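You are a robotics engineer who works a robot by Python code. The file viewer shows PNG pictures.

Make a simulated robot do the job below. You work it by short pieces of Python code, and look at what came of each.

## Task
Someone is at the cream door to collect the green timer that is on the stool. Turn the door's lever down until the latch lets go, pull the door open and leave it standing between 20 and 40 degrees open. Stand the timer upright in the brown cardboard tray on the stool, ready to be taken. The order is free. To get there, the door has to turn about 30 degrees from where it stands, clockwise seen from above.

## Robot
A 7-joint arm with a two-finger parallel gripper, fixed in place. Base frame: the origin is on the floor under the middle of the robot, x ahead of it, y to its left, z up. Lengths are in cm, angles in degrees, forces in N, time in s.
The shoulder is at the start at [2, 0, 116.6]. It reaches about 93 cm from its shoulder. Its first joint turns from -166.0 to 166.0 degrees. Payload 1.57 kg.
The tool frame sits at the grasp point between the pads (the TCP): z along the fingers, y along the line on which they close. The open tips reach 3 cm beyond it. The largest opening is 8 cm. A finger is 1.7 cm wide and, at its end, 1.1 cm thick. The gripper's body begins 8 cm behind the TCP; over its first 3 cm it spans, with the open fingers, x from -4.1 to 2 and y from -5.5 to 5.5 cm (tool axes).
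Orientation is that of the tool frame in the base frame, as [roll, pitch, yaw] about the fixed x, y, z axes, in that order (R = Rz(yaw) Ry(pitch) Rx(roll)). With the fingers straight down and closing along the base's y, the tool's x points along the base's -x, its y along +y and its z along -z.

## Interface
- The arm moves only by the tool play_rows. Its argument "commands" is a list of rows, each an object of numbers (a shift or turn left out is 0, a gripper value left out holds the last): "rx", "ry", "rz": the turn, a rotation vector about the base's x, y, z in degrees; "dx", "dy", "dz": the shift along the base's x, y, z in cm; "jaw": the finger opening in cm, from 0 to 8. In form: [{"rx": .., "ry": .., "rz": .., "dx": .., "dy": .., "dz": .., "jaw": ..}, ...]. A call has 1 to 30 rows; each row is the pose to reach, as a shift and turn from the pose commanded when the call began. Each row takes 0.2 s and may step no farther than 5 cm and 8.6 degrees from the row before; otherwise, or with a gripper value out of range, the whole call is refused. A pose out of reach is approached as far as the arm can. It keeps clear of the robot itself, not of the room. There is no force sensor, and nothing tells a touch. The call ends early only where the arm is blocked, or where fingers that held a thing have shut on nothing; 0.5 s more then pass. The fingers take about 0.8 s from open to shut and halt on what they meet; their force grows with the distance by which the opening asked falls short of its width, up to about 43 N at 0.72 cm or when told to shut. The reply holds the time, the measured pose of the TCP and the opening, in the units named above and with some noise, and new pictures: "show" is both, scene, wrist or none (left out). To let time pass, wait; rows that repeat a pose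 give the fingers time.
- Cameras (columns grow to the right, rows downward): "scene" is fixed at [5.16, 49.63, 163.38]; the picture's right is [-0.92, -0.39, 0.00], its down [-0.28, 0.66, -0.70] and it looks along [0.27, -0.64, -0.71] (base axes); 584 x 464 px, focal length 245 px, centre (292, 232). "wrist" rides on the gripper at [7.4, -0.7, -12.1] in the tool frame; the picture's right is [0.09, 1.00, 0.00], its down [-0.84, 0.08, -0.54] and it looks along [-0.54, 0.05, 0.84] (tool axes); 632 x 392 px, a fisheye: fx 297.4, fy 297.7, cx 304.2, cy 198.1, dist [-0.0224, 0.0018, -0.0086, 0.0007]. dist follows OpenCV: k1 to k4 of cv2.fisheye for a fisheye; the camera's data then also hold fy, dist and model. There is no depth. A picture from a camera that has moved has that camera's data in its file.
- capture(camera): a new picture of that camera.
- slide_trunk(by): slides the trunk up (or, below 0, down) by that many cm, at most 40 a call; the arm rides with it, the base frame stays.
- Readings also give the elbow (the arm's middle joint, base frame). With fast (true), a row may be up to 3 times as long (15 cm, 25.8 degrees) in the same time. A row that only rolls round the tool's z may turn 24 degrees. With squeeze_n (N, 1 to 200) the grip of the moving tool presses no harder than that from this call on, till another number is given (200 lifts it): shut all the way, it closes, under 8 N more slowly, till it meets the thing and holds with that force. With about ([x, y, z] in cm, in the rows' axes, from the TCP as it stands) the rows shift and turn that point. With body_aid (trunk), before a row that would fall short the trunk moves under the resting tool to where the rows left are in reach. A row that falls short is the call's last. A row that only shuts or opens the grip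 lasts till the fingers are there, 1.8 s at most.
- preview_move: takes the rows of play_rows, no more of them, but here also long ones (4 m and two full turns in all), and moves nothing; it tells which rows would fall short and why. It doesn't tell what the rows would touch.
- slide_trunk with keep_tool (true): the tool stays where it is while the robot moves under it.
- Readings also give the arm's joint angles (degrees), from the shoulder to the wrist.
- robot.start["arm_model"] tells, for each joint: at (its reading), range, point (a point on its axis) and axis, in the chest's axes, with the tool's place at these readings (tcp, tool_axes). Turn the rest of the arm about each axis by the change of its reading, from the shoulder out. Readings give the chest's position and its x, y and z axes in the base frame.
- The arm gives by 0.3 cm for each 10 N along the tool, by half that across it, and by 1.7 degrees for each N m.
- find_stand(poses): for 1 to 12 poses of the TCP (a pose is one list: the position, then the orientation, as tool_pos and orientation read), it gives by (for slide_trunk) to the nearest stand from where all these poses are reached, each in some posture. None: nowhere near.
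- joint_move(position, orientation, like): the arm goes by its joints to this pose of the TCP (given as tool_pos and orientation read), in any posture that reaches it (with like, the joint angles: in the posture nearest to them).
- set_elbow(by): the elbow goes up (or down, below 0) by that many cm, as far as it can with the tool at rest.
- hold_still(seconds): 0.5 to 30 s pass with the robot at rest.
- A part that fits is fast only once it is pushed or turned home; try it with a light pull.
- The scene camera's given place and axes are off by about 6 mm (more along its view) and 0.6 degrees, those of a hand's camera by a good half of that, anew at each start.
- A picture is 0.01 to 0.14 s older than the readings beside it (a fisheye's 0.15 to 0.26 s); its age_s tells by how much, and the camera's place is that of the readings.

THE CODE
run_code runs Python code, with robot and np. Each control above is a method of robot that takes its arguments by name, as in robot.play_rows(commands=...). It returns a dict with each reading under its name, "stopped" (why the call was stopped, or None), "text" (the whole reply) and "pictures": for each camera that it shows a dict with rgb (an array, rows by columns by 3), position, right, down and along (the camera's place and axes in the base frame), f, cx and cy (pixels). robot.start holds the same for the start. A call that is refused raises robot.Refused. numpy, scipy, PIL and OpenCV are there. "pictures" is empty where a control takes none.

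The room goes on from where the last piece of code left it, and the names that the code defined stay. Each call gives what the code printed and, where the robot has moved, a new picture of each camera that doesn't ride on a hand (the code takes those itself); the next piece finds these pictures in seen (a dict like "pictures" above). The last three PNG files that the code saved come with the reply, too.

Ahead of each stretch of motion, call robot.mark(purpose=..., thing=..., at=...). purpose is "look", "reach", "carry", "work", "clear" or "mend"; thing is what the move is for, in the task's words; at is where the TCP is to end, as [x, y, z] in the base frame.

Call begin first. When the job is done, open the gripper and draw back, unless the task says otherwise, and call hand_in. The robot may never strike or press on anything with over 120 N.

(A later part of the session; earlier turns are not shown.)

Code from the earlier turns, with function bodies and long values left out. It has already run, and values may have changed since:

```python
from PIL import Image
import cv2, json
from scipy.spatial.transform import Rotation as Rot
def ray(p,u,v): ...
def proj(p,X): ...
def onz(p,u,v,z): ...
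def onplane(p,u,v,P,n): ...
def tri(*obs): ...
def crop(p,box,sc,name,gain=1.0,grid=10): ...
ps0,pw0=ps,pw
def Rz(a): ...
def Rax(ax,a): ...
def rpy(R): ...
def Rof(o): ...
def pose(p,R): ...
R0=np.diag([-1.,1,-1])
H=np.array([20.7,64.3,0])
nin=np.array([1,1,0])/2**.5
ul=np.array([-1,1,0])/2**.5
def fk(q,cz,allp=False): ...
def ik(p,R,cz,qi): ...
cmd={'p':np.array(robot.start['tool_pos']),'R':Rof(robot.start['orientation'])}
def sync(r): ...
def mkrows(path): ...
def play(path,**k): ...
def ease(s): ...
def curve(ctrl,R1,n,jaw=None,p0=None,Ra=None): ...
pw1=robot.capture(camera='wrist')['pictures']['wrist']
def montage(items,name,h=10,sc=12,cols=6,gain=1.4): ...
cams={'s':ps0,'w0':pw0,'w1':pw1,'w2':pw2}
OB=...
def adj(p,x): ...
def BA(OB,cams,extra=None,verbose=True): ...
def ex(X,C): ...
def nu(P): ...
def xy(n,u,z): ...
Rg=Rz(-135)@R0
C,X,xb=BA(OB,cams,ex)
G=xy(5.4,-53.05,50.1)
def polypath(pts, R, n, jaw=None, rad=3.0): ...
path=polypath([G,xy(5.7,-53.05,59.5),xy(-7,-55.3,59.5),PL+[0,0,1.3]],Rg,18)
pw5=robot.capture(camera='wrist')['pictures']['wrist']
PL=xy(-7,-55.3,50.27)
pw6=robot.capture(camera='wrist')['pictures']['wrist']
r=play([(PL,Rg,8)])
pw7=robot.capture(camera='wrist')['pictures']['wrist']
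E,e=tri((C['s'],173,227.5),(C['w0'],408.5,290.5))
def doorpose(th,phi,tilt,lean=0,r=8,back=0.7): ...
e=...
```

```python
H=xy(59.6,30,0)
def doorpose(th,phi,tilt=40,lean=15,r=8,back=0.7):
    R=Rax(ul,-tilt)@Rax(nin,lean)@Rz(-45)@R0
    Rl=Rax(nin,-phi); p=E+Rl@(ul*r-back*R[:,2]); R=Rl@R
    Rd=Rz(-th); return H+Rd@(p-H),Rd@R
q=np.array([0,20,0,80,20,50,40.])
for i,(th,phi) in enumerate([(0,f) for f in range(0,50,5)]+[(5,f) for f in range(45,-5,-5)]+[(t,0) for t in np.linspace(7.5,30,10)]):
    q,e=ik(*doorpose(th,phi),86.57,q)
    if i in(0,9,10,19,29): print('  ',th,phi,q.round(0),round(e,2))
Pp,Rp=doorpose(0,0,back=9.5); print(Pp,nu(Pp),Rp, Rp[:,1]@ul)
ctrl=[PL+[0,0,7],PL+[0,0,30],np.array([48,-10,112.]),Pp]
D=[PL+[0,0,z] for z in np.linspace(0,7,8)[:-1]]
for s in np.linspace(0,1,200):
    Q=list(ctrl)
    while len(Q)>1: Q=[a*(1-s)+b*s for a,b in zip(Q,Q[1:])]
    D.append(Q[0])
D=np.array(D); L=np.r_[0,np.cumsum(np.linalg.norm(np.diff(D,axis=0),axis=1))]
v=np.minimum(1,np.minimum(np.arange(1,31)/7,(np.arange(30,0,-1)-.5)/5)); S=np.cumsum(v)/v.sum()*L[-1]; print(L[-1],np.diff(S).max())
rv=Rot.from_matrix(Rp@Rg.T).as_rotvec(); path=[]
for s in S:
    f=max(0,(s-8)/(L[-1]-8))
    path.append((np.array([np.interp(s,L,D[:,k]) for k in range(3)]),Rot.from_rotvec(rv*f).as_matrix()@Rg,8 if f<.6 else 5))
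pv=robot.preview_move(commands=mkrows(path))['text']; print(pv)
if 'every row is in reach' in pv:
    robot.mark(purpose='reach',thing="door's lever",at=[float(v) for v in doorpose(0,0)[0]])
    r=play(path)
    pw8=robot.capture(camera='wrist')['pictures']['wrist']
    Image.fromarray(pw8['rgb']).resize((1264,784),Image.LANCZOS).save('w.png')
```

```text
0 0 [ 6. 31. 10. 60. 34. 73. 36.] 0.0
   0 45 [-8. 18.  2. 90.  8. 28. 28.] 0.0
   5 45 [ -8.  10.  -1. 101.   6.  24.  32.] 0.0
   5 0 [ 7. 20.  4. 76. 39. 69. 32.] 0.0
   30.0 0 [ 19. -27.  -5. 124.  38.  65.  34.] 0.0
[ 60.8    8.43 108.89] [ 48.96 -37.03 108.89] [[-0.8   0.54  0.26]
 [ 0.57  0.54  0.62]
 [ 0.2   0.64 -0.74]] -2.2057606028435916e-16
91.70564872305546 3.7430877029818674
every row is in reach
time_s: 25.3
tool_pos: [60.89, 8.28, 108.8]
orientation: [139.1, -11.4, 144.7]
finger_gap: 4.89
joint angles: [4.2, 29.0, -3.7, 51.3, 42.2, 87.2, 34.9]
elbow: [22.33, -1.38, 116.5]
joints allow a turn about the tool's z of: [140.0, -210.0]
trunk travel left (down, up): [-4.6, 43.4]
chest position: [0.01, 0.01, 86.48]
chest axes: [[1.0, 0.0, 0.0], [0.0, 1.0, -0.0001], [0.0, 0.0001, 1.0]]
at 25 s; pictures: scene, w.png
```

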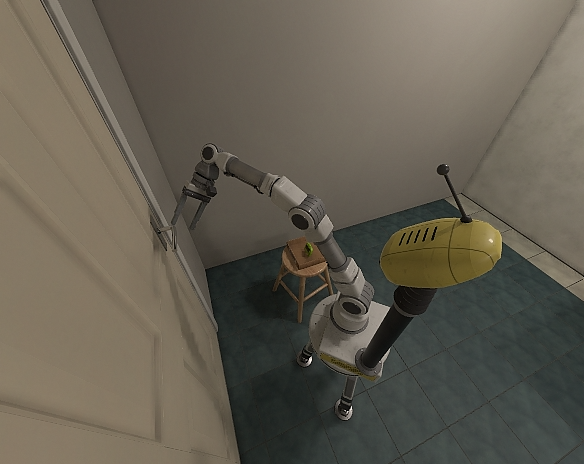

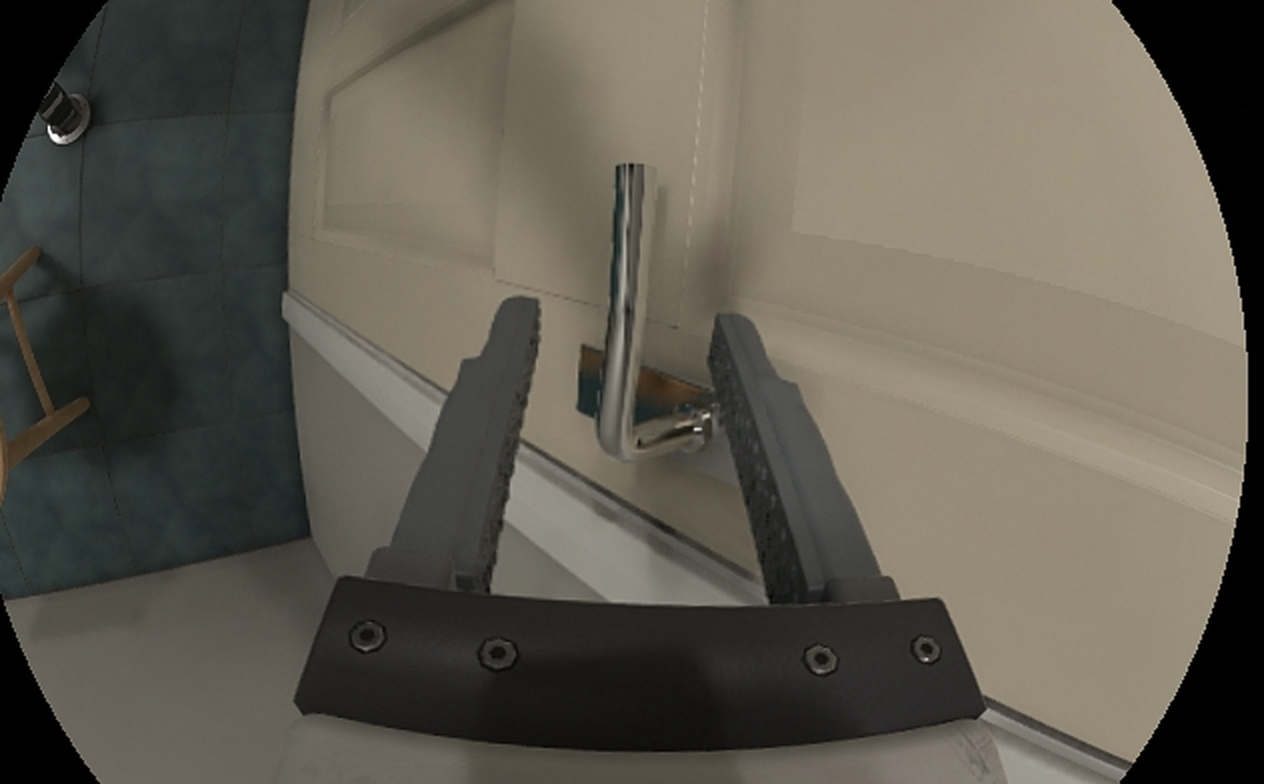

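```python
pw8=robot.capture(camera='wrist')['pictures']['wrist']
crop(pw8,(275,160,375,245),11,'a.png',1.5)
cams['w8']=pw8
OB['plate']['w8']=(288.5,204.5); OB['plate2']={'s':(166.3,251),'w8':(290.5,171.5)}
OB['room']['w8']=(155.5,268.5); OB['frame']['w8']=(141.5,146)
OB['elbow']={'s':(173,227.5),'w0':(408.5,290.5),'w8':(310,219.5)}
OB['lend']={'s':(174,249.5),'w8':(317.5,83)}
OB['root']={'s':(158.5,230.5),'w8':(352.5,212)}
montage([(k+' '+c,cams[c],uv) for k in ('plate','plate2','room','frame','elbow','lend','root') for c,uv in OB[k].items()],'b.png',h=15,sc=8)
def ex2(X,C): return ex(X,C)+[(X['plate'][2]-X['plate2'][2])/.1]
C,X,xb=BA(OB,cams,ex2)
for k in ('plate','plate2','room','frame','elbow','lend','root'): print(k,nu(X[k]))
```

```text
cost 40.65545142774987 [ 0.05 -0.08 -0.19  0.22  0.06 -0.13] [-0.29  0.17 -0.74 -0.09 -0.4   0.21]
c3 [ 35.01 -30.44  50.44] sd [0.09 0.08 0.26] {'s': 0.5, 'w0': 0.5, 'w1': 0.7, 'w2': 0.4}
c3b [ 35.02 -30.48  45.35] sd [0.09 0.08 0.3 ] {'s': 0.8, 'w0': 0.4, 'w1': 0.7, 'w2': 0.3, 'w3': 0.6}
c2 [ 48.87 -44.25  50.46] sd [0.1  0.14 0.25] {'s': 0.7, 'w0': 0.5, 'w1': 0.6, 'w2': 0.6, 'w3': 0.4}
far [ 31.44 -61.72  50.47] sd [0.12 0.22 0.26] {'s': 0.4, 'w0': 0.3, 'w1': 0.3, 'w2': 0.2}
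c4 [ 17.7  -47.74  50.47] sd [0.19 0.19 0.26] {'s': 0.4, 'w2': 0.1}
room [117.09 -31.81  -0.01] sd [0.33 0.27 0.1 ] {'s': 0.2, 'w0': 0.8, 'w1': 0.2, 'w2': 0.2, 'w8': 0.5}
frame [77.37  6.26 -0.  ] sd [0.24 0.2  0.1 ] {'s': 0.5, 'w0': 0.2, 'w1': 1.1, 'w2': 0.4, 'w8': 0.6}
plate [74.04 10.79 93.39] sd [0.29 0.16 0.35] {'s': 0.3, 'w0': 0.3, 'w8': 0.1}
bar [ 40.78 -34.4   52.72] sd [0.07 0.08 0.25] {'w1': 0.3, 'w2': 0.2, 'w3': 0.2}
disp [ 41.89 -33.3   50.26] sd [0.08 0.08 0.28] {'s': 0.1, 'w0': 0.3, 'w1': 0.5, 'w2': 0.6, 'w3': 0.7}
b1 [ 41.62 -31.6   47.34] sd [0.08 0.08 0.3 ] {'w1': 0.3, 'w2': 0.2, 'w3': 0.2}
b2 [ 43.58 -33.59  47.35] sd [0.08 0.09 0.31] {'w1': 0.6, 'w2': 0.2, 'w3': 0.3}
barc [ 40.28 -33.38  52.95] sd [0.07 0.08 0.25] {'w2': 0.1, 'w3': 0.1}
barc2 [ 41.71 -34.93  52.85] sd [0.07 0.08 0.25] {'w2': 0.0, 'w3': 0.0}
plate2 [71.24 13.62 93.36] sd [0.26 0.18 0.35] {'s': 0.6, 'w8': 0.2}
elbow [ 68.93   8.91 102.43] sd [0.33 0.16 0.35] {'s': 0.8, 'w0': 1.6, 'w8': 0.5}
lend [ 60.9   16.69 102.08] sd [0.18 0.22 0.3 ] {'s': 1.1, 'w8': 0.2}
root [ 71.96  12.22 103.29] sd [0.38 0.19 0.33] {'s': 1.4, 'w8': 0.3}
plate [ 59.99 -44.73  93.39]
plate2 [ 60.   -40.74  93.36]
room [  60.3  -105.28   -0.01]
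frame [ 59.13 -50.28  -0.  ]
elbow [ 55.04 -42.44 102.43]
lend [ 54.86 -31.26 102.08]
root [ 59.52 -42.25 103.29]
at 25 s; pictures: a.png, b.png
```

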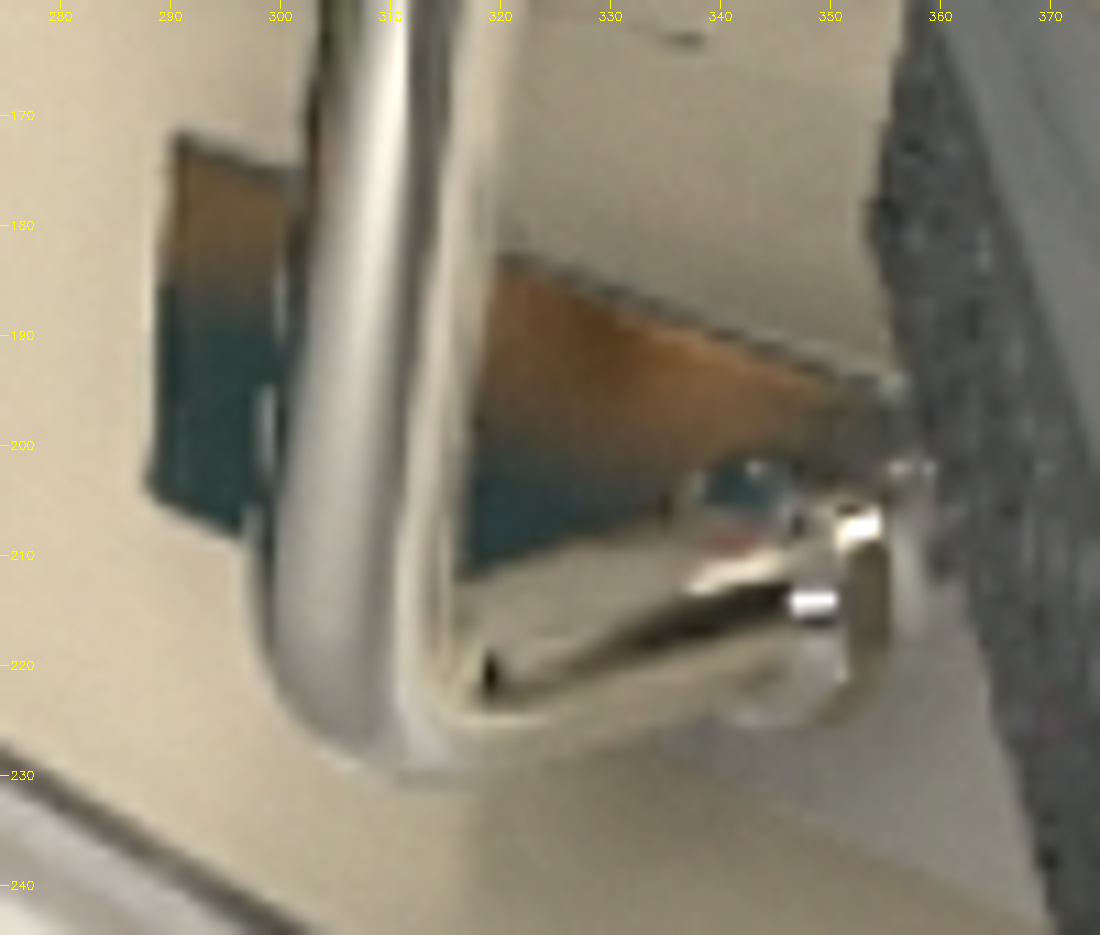

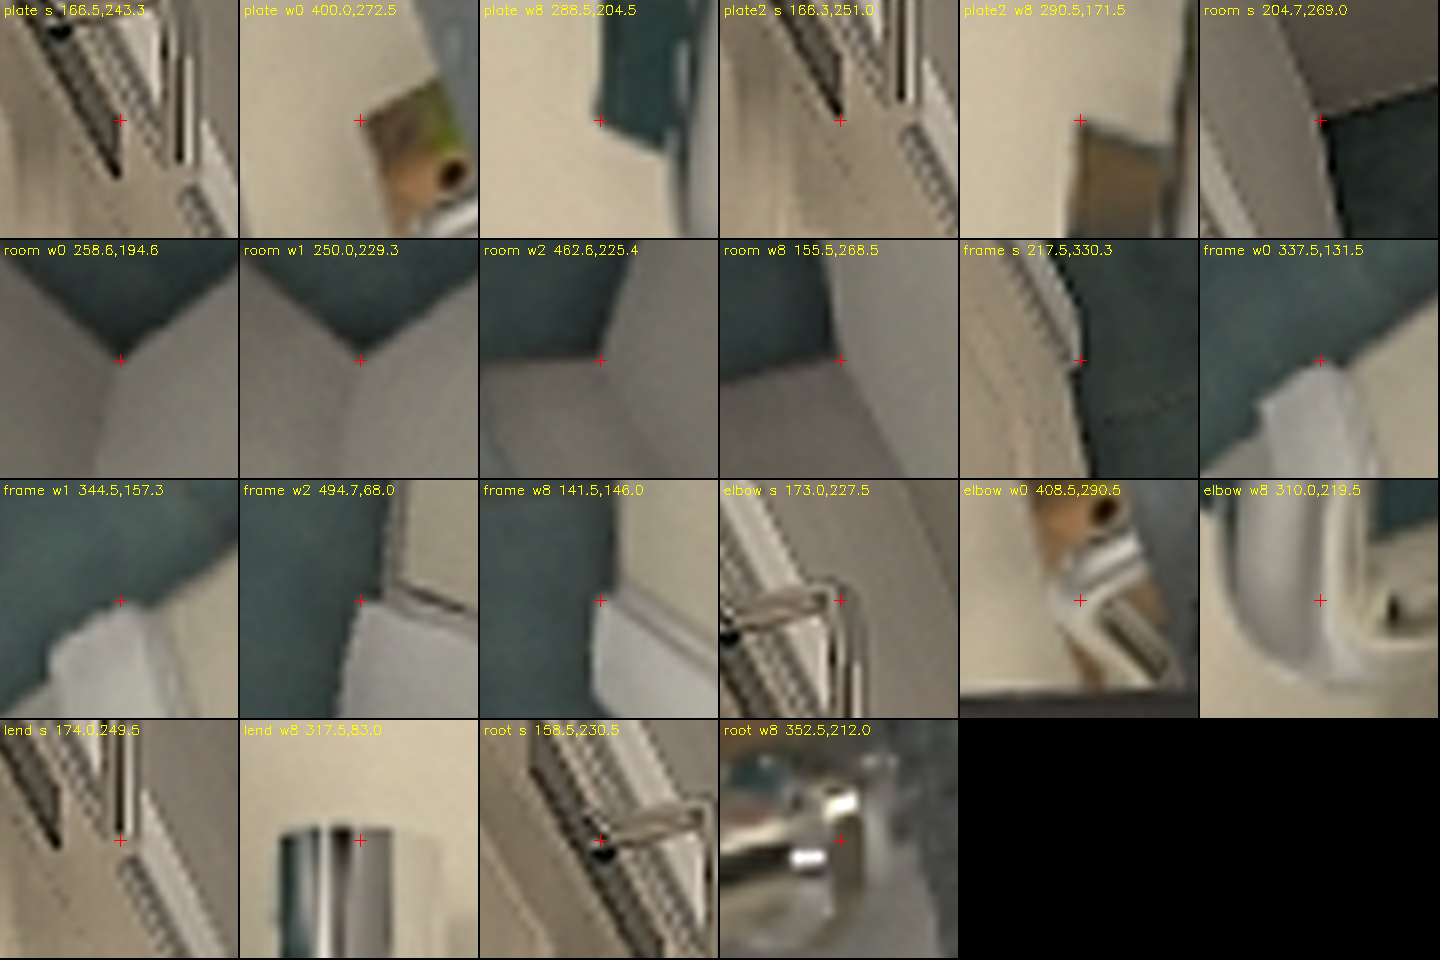

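```python
E=xy(54.95,-42.7,102.25)
Pg,Rp=doorpose(0,0,back=0.4)
robot.mark(purpose='reach',thing="door's lever",at=[float(v) for v in Pg])
r=play(curve([Pg],Rp,7,jaw=4)); print(nu(r['tool_pos']),nu(Pg))
pw9=robot.capture(camera='wrist')['pictures']['wrist']; r9=r
Image.fromarray(pw9['rgb']).resize((1264,784),Image.LANCZOS).save('w.png')
```

```text
time_s: 27.1
tool_pos: [63.32, 13.78, 102.49]
orientation: [139.1, -11.4, 144.7]
finger_gap: 4.01
joint angles: [-1.3, 31.3, -2.5, 58.4, 41.4, 76.0, 33.7]
elbow: [23.56, 0.46, 115.45]
joints allow a turn about the tool's z of: [140.0, -240.0]
trunk travel left (down, up): [-4.6, 43.4]
chest position: [0.01, 0.01, 86.48]
chest axes: [[1.0, 0.0, 0.0], [0.0, 1.0, 0.0], [0.0, 0.0, 1.0]]
[ 54.52 -35.03 102.49] [ 54.7  -34.8  102.55]
at 27 s; pictures: scene, w.png
```

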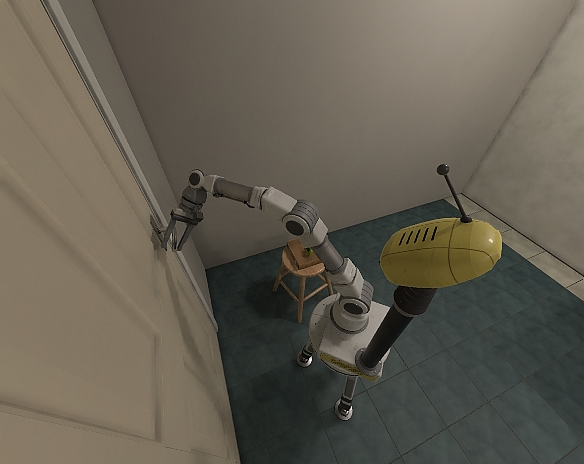

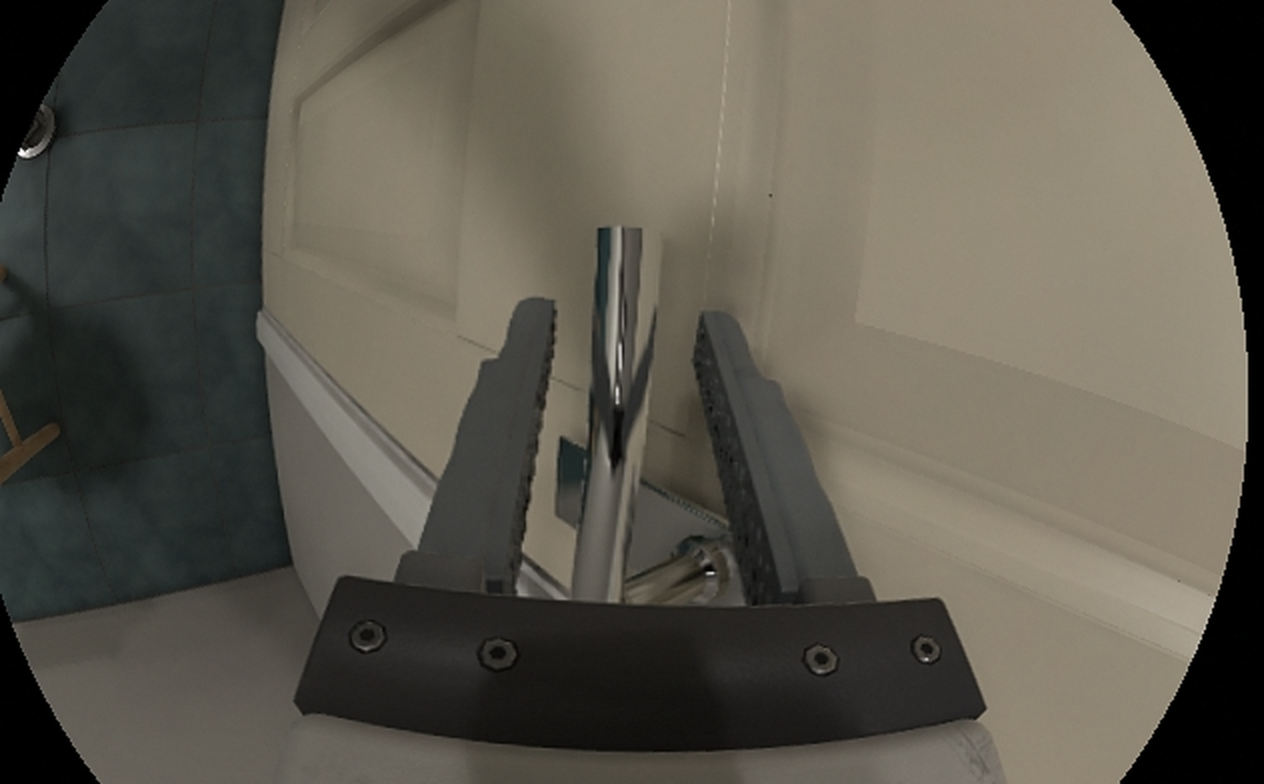

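```python
cams['w9']=pw9
OB['lend']['w9']=(314.7,115); OB['plate2']['w9']=(280,217.3); OB['plate']['w9']=(277.5,257.5); OB['room']['w9']=(145.5,282); OB['frame']['w9']=(129,156)
del OB['root']
C,X,xb=BA(OB,cams,ex2,False)
for k in ('plate','plate2','elbow','lend'): print(k,nu(X[k]))
def state(r):
    p=np.array(r['tool_pos']); Rm=Rof(r['orientation']); e=np.degrees(Rot.from_matrix(Rm@cmd['R'].T).as_rotvec())
    print('err n,u,z',nu(p-cmd['p']),'rot n,u,z',nu(e),'gap',r['finger_gap'])
state(r9)
robot.mark(purpose='work',thing="door's lever",at=[float(v) for v in doorpose(0,35,back=.4)[0]])
r=play([(Pg,Rp,0)],squeeze_n=200); state(r)
r=play([(*doorpose(0,30*ease(i/9),back=.4),None) for i in range(1,10)]); state(r)
pwa=robot.capture(camera='wrist')['pictures']['wrist']
Image.fromarray(pwa['rgb']).resize((1264,784),Image.LANCZOS).save('w.png')
```

```text
cost 42.86336795355676 [ 0.   -0.03  0.24  0.21  0.1  -0.09] [-0.28  0.16 -0.61 -0.03 -0.47  0.26]
plate [ 59.75 -44.74  93.43]
plate2 [ 59.8  -40.74  93.38]
elbow [ 54.95 -42.47 102.37]
lend [ 54.78 -31.34 102.  ]
err n,u,z [-0.18 -0.23 -0.06] rot n,u,z [-0.05  0.07 -0.06] gap 4.01
time_s: 27.8
tool_pos: [63.11, 13.73, 102.44]
orientation: [139.3, -11.5, 144.7]
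finger_gap: 1.57
joint angles: [-1.3, 31.2, -2.5, 58.8, 41.3, 76.1, 33.5]
elbow: [23.63, -0.09, 115.78]
joints allow a turn about the tool's z of: [140.0, -240.0]
trunk travel left (down, up): [-4.6, 43.4]
chest position: [0.0, 0.0, 86.48]
chest axes: [[1.0, 0.0, 0.0002], [0.0, 1.0, 0.0002], [-0.0002, -0.0002, 1.0]]
err n,u,z [-0.37 -0.11 -0.11] rot n,u,z [ 0.02  0.28 -0.02] gap 1.57
time_s: 30.0
tool_pos: [63.77, 13.2, 98.48]
orientation: [144.4, 17.6, 145.4]
finger_gap: 1.56
joint angles: [-12.7, 21.2, -8.8, 80.0, 28.2, 46.2, 20.7]
elbow: [17.91, 3.08, 118.75]
joints allow a turn about the tool's z of: [160.0, -240.0]
trunk travel left (down, up): [-4.6, 43.4]
chest position: [-0.01, 0.05, 86.59]
chest axes: [[1.0, 0.0, 0.0006], [0.0, 1.0, 0.0003], [-0.0006, -0.0003, 1.0]]
err n,u,z [-0.28 -0.04 -0.08] rot n,u,z [0.48 0.34 0.24] gap 1.56
at 30 s; pictures: scene, w.png
```

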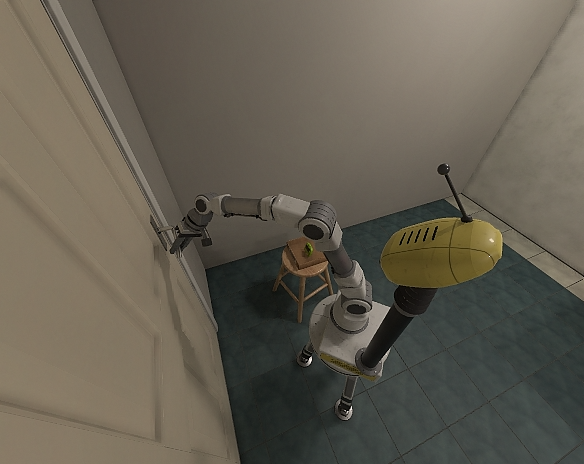

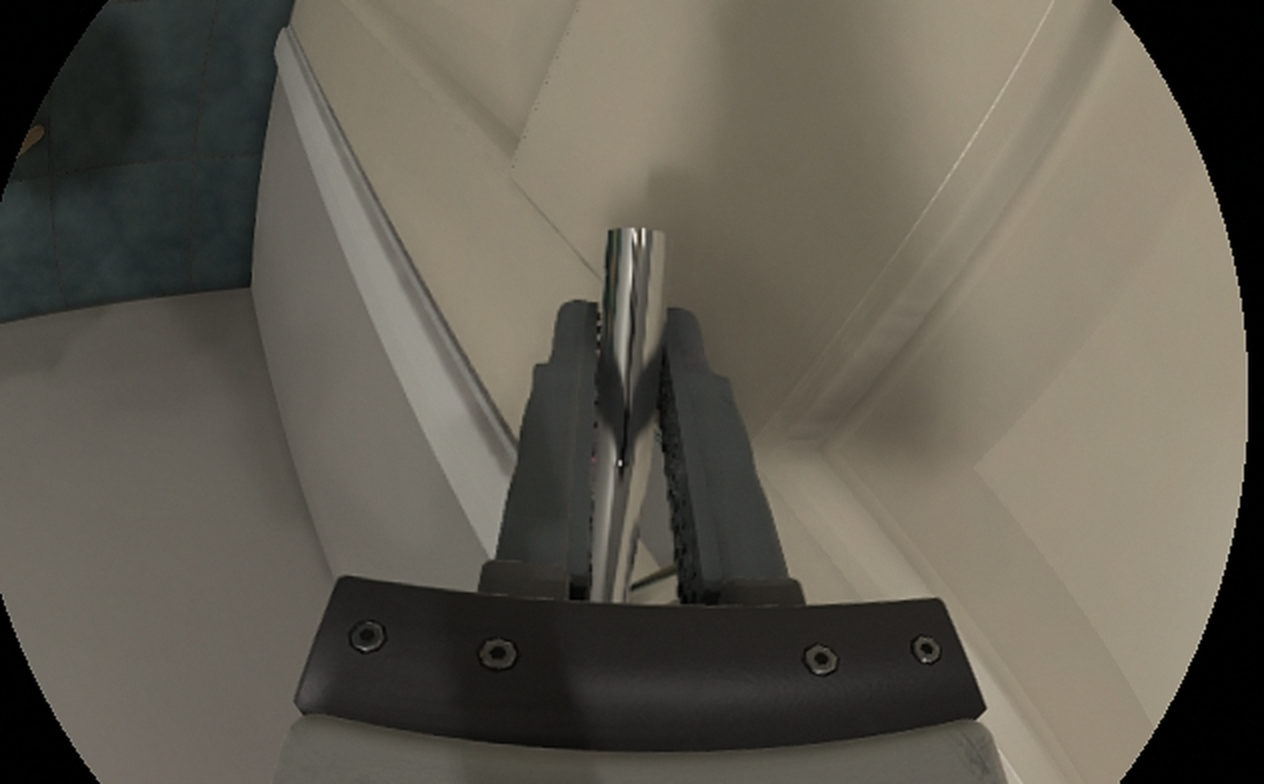

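```python
E=xy(54.8,-42.7,102.25)
def phim(r,th=0):
    p=np.array(r['tool_pos'])+0.4*Rof(r['orientation'])[:,2]; d=nu(H+Rz(th)@(p-H)-E); return np.degrees(np.arctan2(-d[2],d[1])),np.hypot(d[1],d[2])
print(phim(r)); phi=30
for tgt in (35,40,44):
    r=play([(*doorpose(0,phi+(tgt-phi)*i/2,back=.4),None) for i in (1,2)]); phi=tgt; state(r); print('phi',phi,phim(r))
    if phi-phim(r)[0]>0.9 or r['stopped']: break
pwa=robot.capture(camera='wrist')['pictures']['wrist']
Image.fromarray(pwa['rgb']).resize((1264,784),Image.LANCZOS).save('w.png')
```

```text
(np.float64(30.64377303614332), np.float64(8.004757992891511))
time_s: 30.7
tool_pos: [63.99, 12.99, 97.85]
orientation: [145.2, 22.2, 145.7]
finger_gap: 1.56
joint angles: [-14.2, 20.2, -9.3, 82.9, 25.6, 41.0, 19.8]
elbow: [17.41, 3.3, 119.29]
joints allow a turn about the tool's z of: [170.0, -250.0]
trunk travel left (down, up): [-4.6, 43.4]
chest position: [0.0, 0.05, 86.59]
chest axes: [[1.0, 0.0, 0.0004], [0.0, 1.0, 0.0001], [-0.0004, -0.0001, 1.0]]
err n,u,z [-0.12 -0.   -0.11] rot n,u,z [0.82 0.25 0.24] gap 1.56
phi 35 (np.float64(35.65224238036064), np.float64(8.070682413856241))
time_s: 31.4
tool_pos: [64.13, 12.74, 97.44]
orientation: [146.0, 27.4, 146.2]
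finger_gap: 1.57
joint angles: [-16.0, 19.3, -10.1, 86.1, 22.7, 35.2, 19.1]
elbow: [16.79, 3.36, 119.67]
joints allow a turn about the tool's z of: [170.0, -250.0]
trunk travel left (down, up): [-4.6, 43.4]
chest position: [0.0, 0.06, 86.6]
chest axes: [[1.0, 0.0, 0.0004], [0.0, 1.0, 0.0], [-0.0004, 0.0, 1.0]]
err n,u,z [-0.2   0.12  0.04] rot n,u,z [0.58 0.01 0.4 ] gap 1.57
phi 40 (np.float64(39.2139176935577), np.float64(8.073823833085944))
time_s: 32.3
tool_pos: [64.41, 12.65, 97.14]
orientation: [145.9, 30.7, 145.9]
finger_gap: 1.57
joint angles: [-17.2, 18.5, -10.5, 88.5, 21.1, 30.6, 19.0]
elbow: [16.28, 3.94, 119.61]
joints allow a turn about the tool's z of: [180.0, -250.0]
trunk travel left (down, up): [-4.6, 43.4]
chest position: [-0.04, 0.05, 86.6]
chest axes: [[1.0, 0.0, 0.0011], [0.0, 1.0, 0.0001], [-0.0011, -0.0001, 1.0]]
err n,u,z [-0.06  0.21  0.16] rot n,u,z [ 1.35 -0.69  0.17] gap 1.57
phi 44 (np.float64(42.0715755072218), np.float64(8.051243726766886))
at 32 s; pictures: scene, w.png
```

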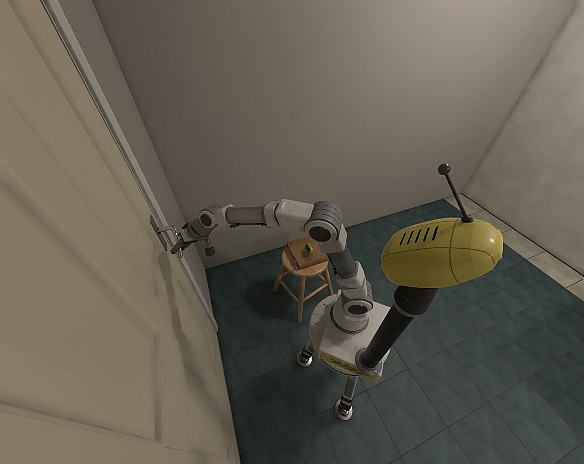

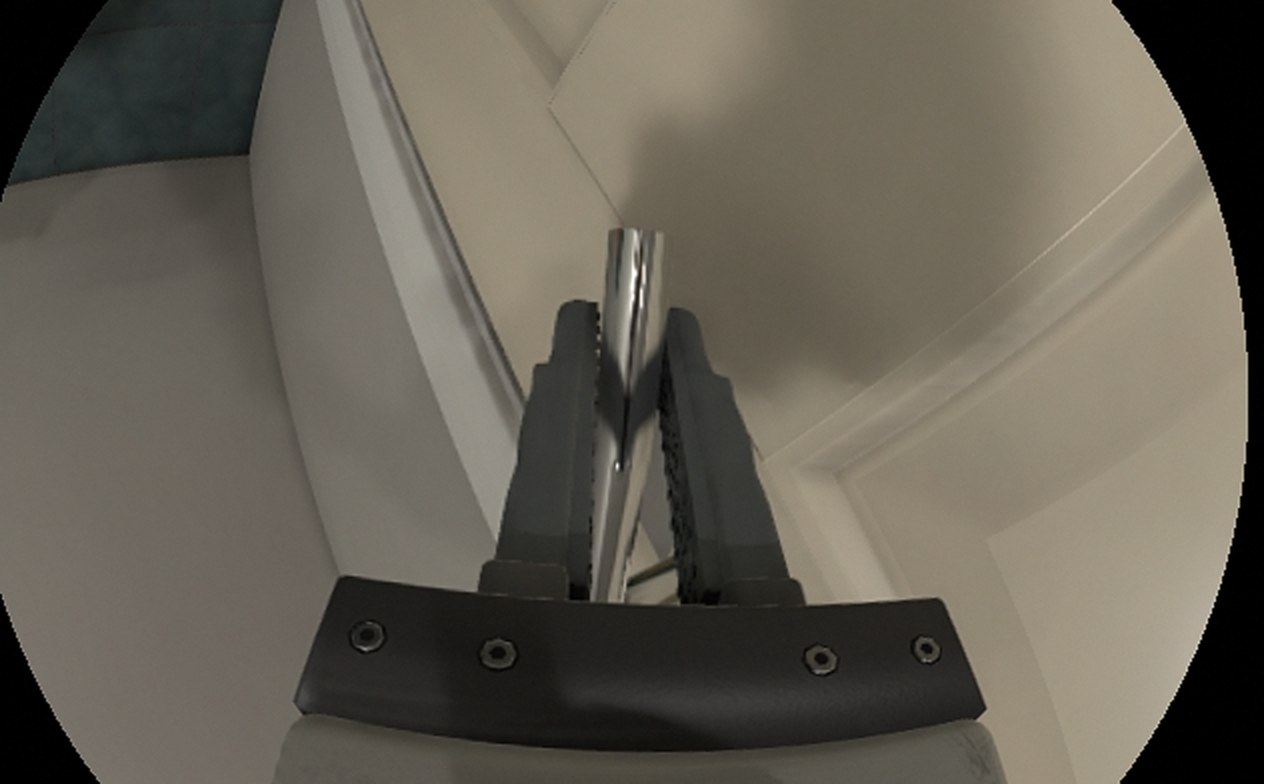

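```python
robot.mark(purpose='work',thing="cream door",at=[float(v) for v in doorpose(30,0,back=.4)[0]])
r=play([(*doorpose(t,44,back=.4),None) for t in (.2,.55,.9)]); state(r); print(phim(r,.9))
pwa=robot.capture(camera='wrist')['pictures']['wrist']
Image.fromarray(pwa['rgb']).resize((1264,784),Image.LANCZOS).save('w.png')
```

```text
time_s: 33.3
tool_pos: [63.68, 12.03, 97.17]
orientation: [145.9, 31.2, 144.9]
finger_gap: 1.57
joint angles: [-17.8, 17.2, -11.2, 90.6, 20.3, 29.3, 19.9]
elbow: [15.27, 3.63, 119.91]
joints allow a turn about the tool's z of: [180.0, -250.0]
trunk travel left (down, up): [-4.6, 43.4]
chest position: [-0.03, 0.06, 86.6]
chest axes: [[1.0, 0.0, 0.0008], [0.0, 1.0, -0.0001], [-0.0008, 0.0001, 1.0]]
err n,u,z [0.03 0.2  0.19] rot n,u,z [ 0.85 -0.8   0.08] gap 1.57
(np.float64(41.962778082877826), np.float64(8.021140890153585))
at 33 s; pictures: scene, w.png
```

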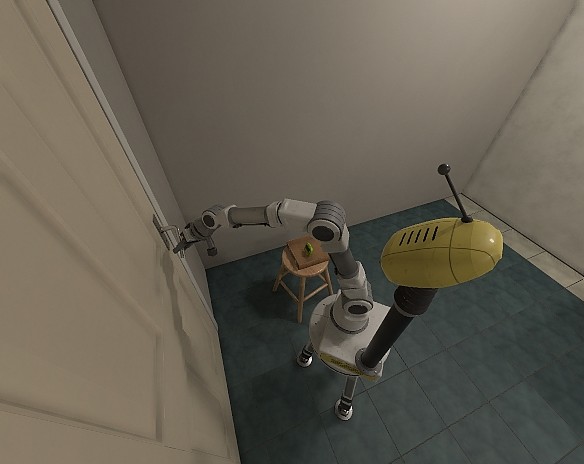

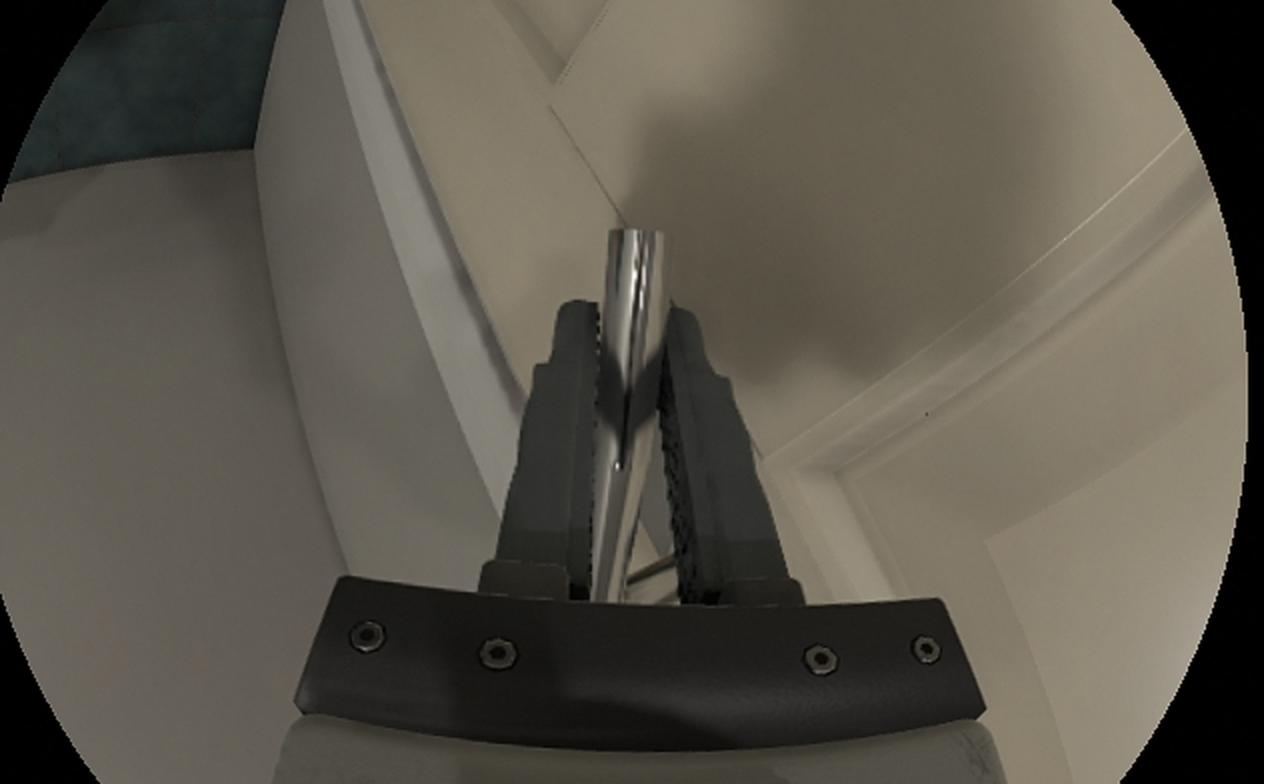

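```python
def phi_of(t): return 44*(1-ease(np.clip((t-4.5)/13,0,1)))
full=[(*doorpose(t,phi_of(t),back=.4),None) for t in [0.9+29.1*ease(i/30) for i in range(1,31)]]
pv=robot.preview_move(commands=mkrows(full))['text']; print(pv)
if 'every row is in reach' in pv:
    r=play([(*doorpose(t,phi_of(t),back=.4),None) for t in [0.9+16.6*ease(i/20) for i in range(1,21)]]); state(r); print(phim(r,17.5), 'door-frame err',nu(Rz(17.5)@(np.array(r['tool_pos'])-cmd['p'])))
    pwa=robot.capture(camera='wrist')['pictures']['wrist']
    Image.fromarray(pwa['rgb']).resize((1264,784),Image.LANCZOS).save('w.png')
```

```text
every row is in reach
time_s: 37.7
tool_pos: [46.33, 3.51, 102.3]
orientation: [138.9, -10.9, 127.5]
finger_gap: 1.57
joint angles: [-8.4, -3.1, -20.4, 105.0, 40.8, 62.0, 29.8]
elbow: [3.39, -0.8, 122.61]
joints allow a turn about the tool's z of: [140.0, -200.0]
trunk travel left (down, up): [-4.6, 43.4]
chest position: [0.03, 0.06, 86.59]
chest axes: [[1.0, 0.0, -0.0001], [0.0, 1.0, 0.0], [0.0001, 0.0, 1.0]]
err n,u,z [-0.06  0.01 -0.25] rot n,u,z [-0.55 -0.04  0.2 ] gap 1.57
(np.float64(1.7636636018404694), np.float64(7.992599893451343)) door-frame err [-0.06 -0.01 -0.25]
at 38 s; pictures: scene, w.png
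```

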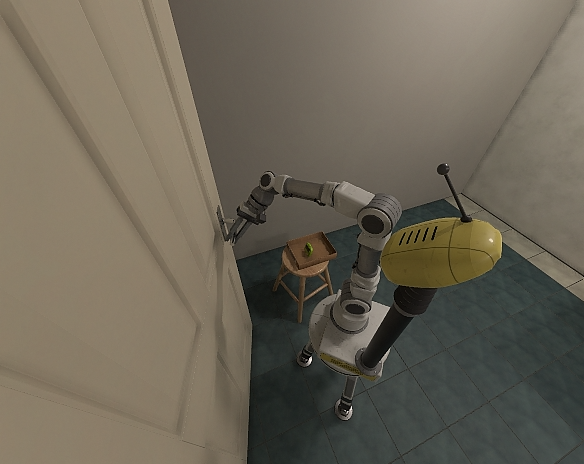

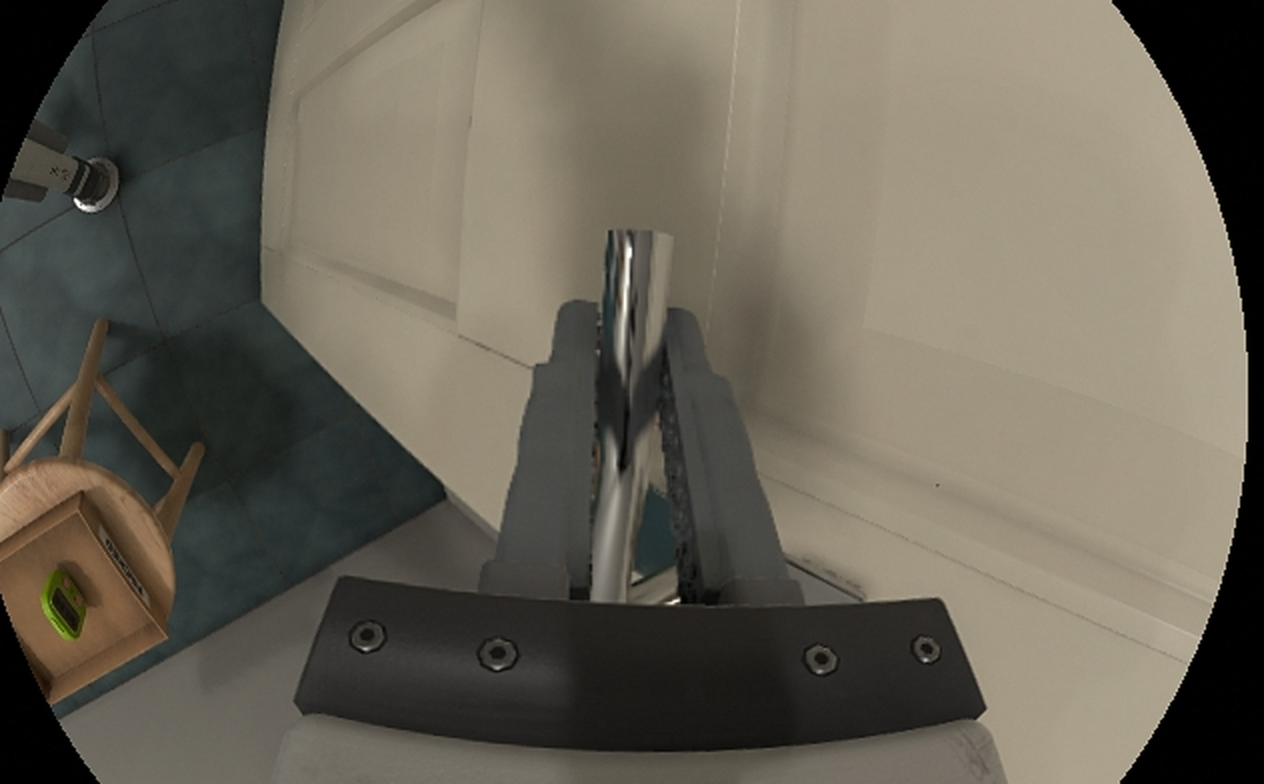

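```python
ft=onz(C['s'],304,359,1); print('foot',ft,'door-frame at 30',nu(H+Rz(30)@(ft-H)))
TH=29.5
path=[(*doorpose(t,0,back=.4),None) for t in [17.5+(TH-17.5)*ease(i/15) for i in range(1,16)]]
pv=robot.preview_move(commands=mkrows(path))['text']; print(pv)
if 'every row is in reach' in pv:
    r=play(path); state(r); print(phim(r,TH))
    pwa=robot.capture(camera='wrist')['pictures']['wrist']
    Image.fromarray(pwa['rgb']).resize((1264,784),Image.LANCZOS).save('w.png')
```

```text
foot [17.78  0.26  1.  ] door-frame at 30 [ 40.23 -30.13   1.  ]
every row is in reach
time_s: 40.9
tool_pos: [33.45, -0.24, 102.2]
orientation: [138.8, -11.1, 115.4]
finger_gap: 1.57
joint angles: [-2.1, -27.4, -17.9, 123.9, 29.4, 58.7, 42.7]
elbow: [-11.82, -1.28, 119.97]
joints allow a turn about the tool's z of: [100.0, -310.0]
trunk travel left (down, up): [-4.6, 43.4]
chest position: [0.03, 0.07, 86.58]
chest axes: [[1.0, 0.0, -0.0002], [0.0, 1.0, -0.0003], [0.0002, 0.0003, 1.0]]
err n,u,z [ 0.19  0.09 -0.35] rot n,u,z [-0.39 -0.09  0.08] gap 1.57
(np.float64(2.41953164569827), np.float64(8.180161499546866))
at 41 s; pictures: scene, w.png
```

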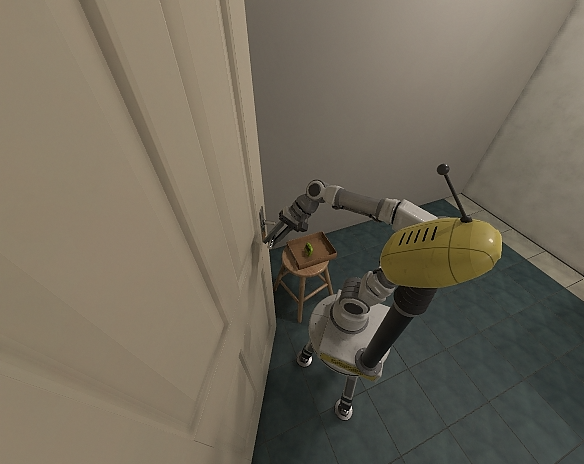

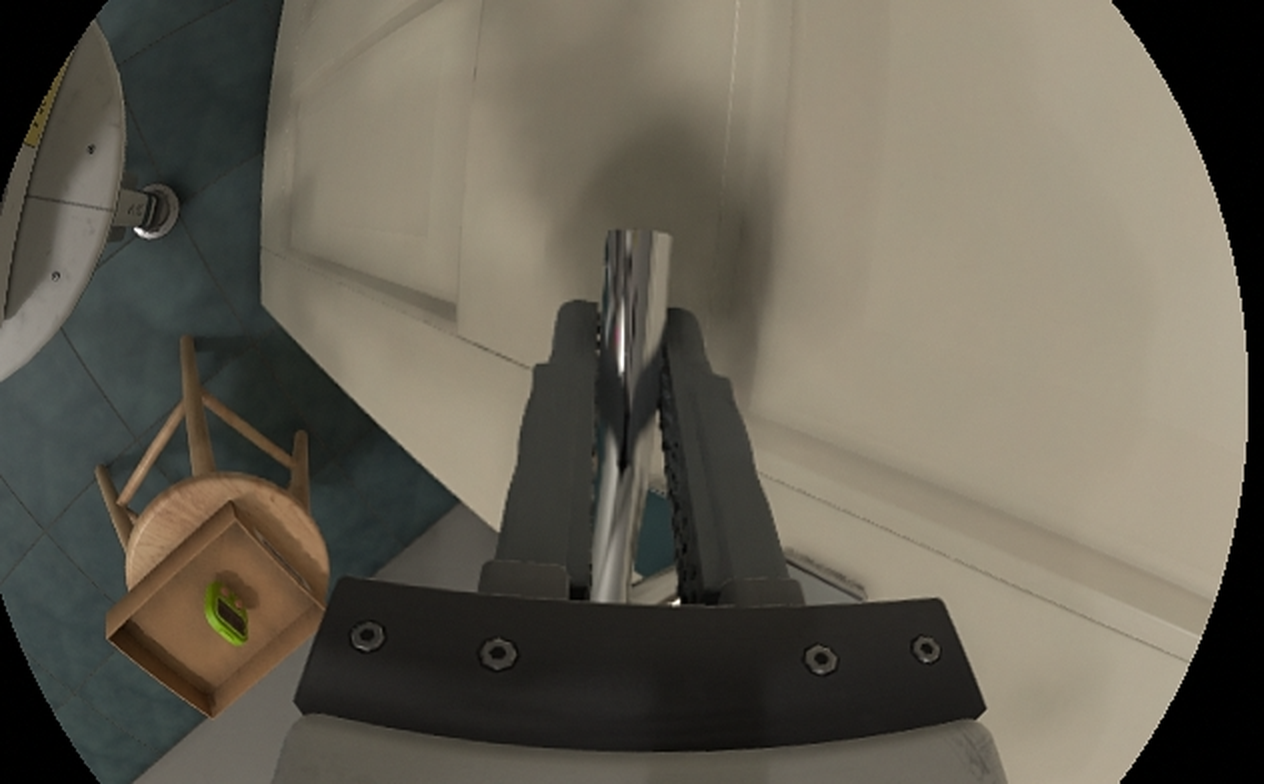

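```python
P1,R1=doorpose(TH,0,back=.4); zt=R1[:,2]
Pend=P1-12*zt+np.array([0,-4,4.])
path=curve([P1-9*zt,Pend],R1,12)
path=[(p,R,4 if np.linalg.norm(p-P1)<7 else 8) for p,R,_ in path]
pv=robot.preview_move(commands=mkrows(path))['text']; print(pv)
if 'every row is in reach' in pv:
    robot.mark(purpose='clear',thing="door's lever",at=[float(v) for v in Pend])
    r=play([(P1,R1,4)]+path)
    pwb=robot.capture(camera='wrist')['pictures']['wrist']; psb=robot.capture(camera='scene')['pictures']['scene']
    Image.fromarray(pwb['rgb']).resize((1264,784),Image.LANCZOS).save('w.png')
    crop(psb,(230,160,370,464),4,'a.png',1.5,20)
```

```text
every row is in reach
time_s: 44.5
tool_pos: [27.16, -9.54, 115.29]
orientation: [138.9, -11.5, 115.3]
finger_gap: 7.94
joint angles: [-0.5, -27.3, -30.5, 98.5, 25.2, 87.6, 42.7]
elbow: [-12.06, -1.9, 119.63]
joints allow a turn about the tool's z of: [100.0, -300.0]
trunk travel left (down, up): [-4.6, 43.4]
chest position: [0.02, 0.06, 86.59]
chest axes: [[1.0, 0.0, 0.0], [0.0, 1.0, 0.0], [0.0, 0.0, 1.0]]
at 44 s; pictures: scene, w.png, a.png
```

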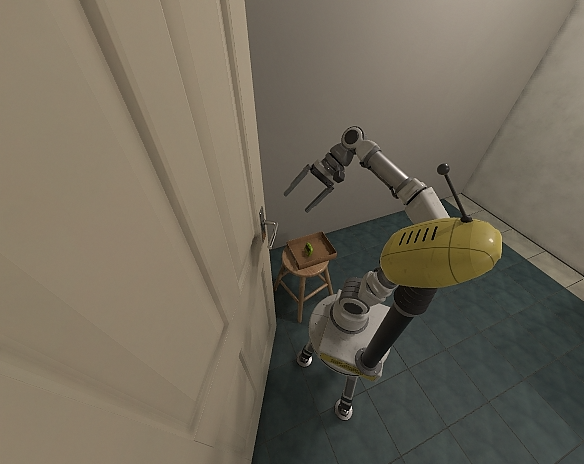

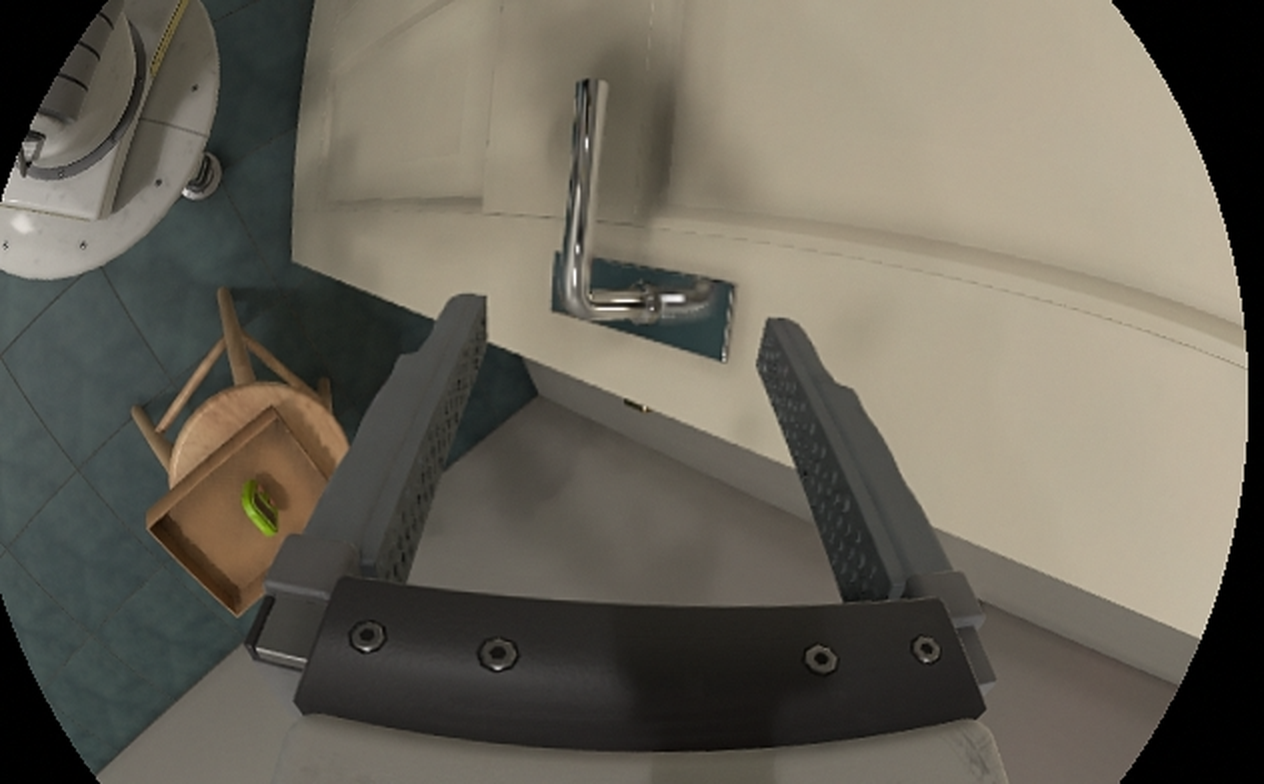

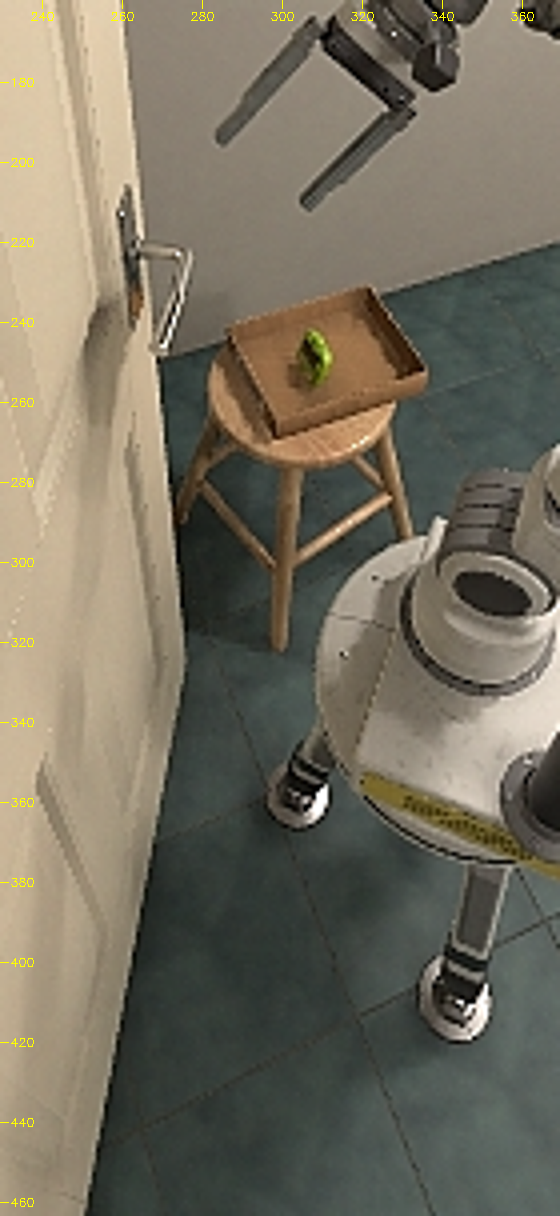

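```python
import time
a=onz(C['s'],276,324,1); b=onz(C['s'],251,462,1); d=a-b; print(a,b,'door angle',-45-np.degrees(np.arctan2(d[1],d[0])))
time.sleep(2)
pwc=robot.capture(camera='wrist')['pictures']['wrist']
g=lambda p:cv2.cvtColor(p['rgb'],cv2.COLOR_RGB2GRAY)[30:185,265:372].astype(np.float32)
print('lever drift px',cv2.phaseCorrelate(g(pwb),g(pwc)))
montage([(k,p,OB[k]['s']) for p in (ps0,psb) for k in ('c3b','c2','far','c4')],'a.png',cols=4)
```

```text
[ 43.24 -12.87   1.  ] [24.63 53.47  1.  ] door angle 29.33391265878501
lever drift px ((0.012874795677845441, -0.004912152648785195), 0.9921384650248068)
at 44 s; pictures: a.png
```

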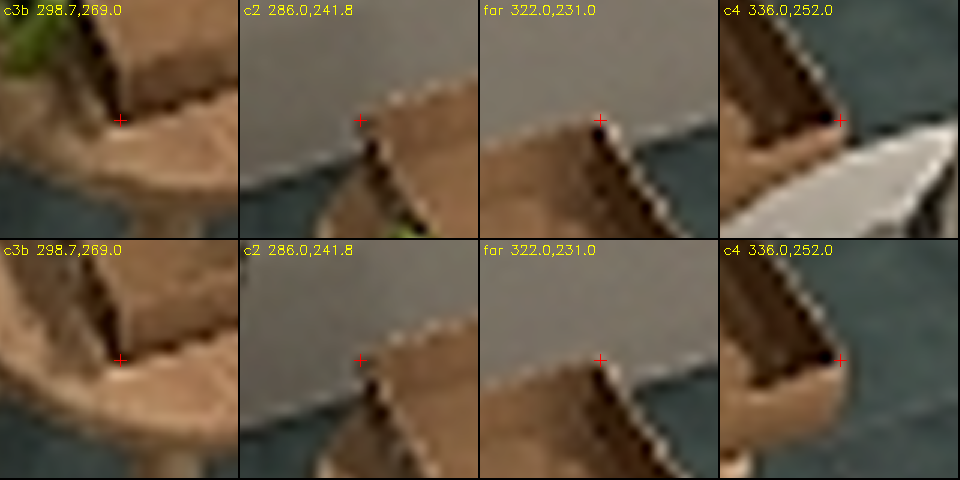

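Request:
hand_in()

```text
Handed in.
```

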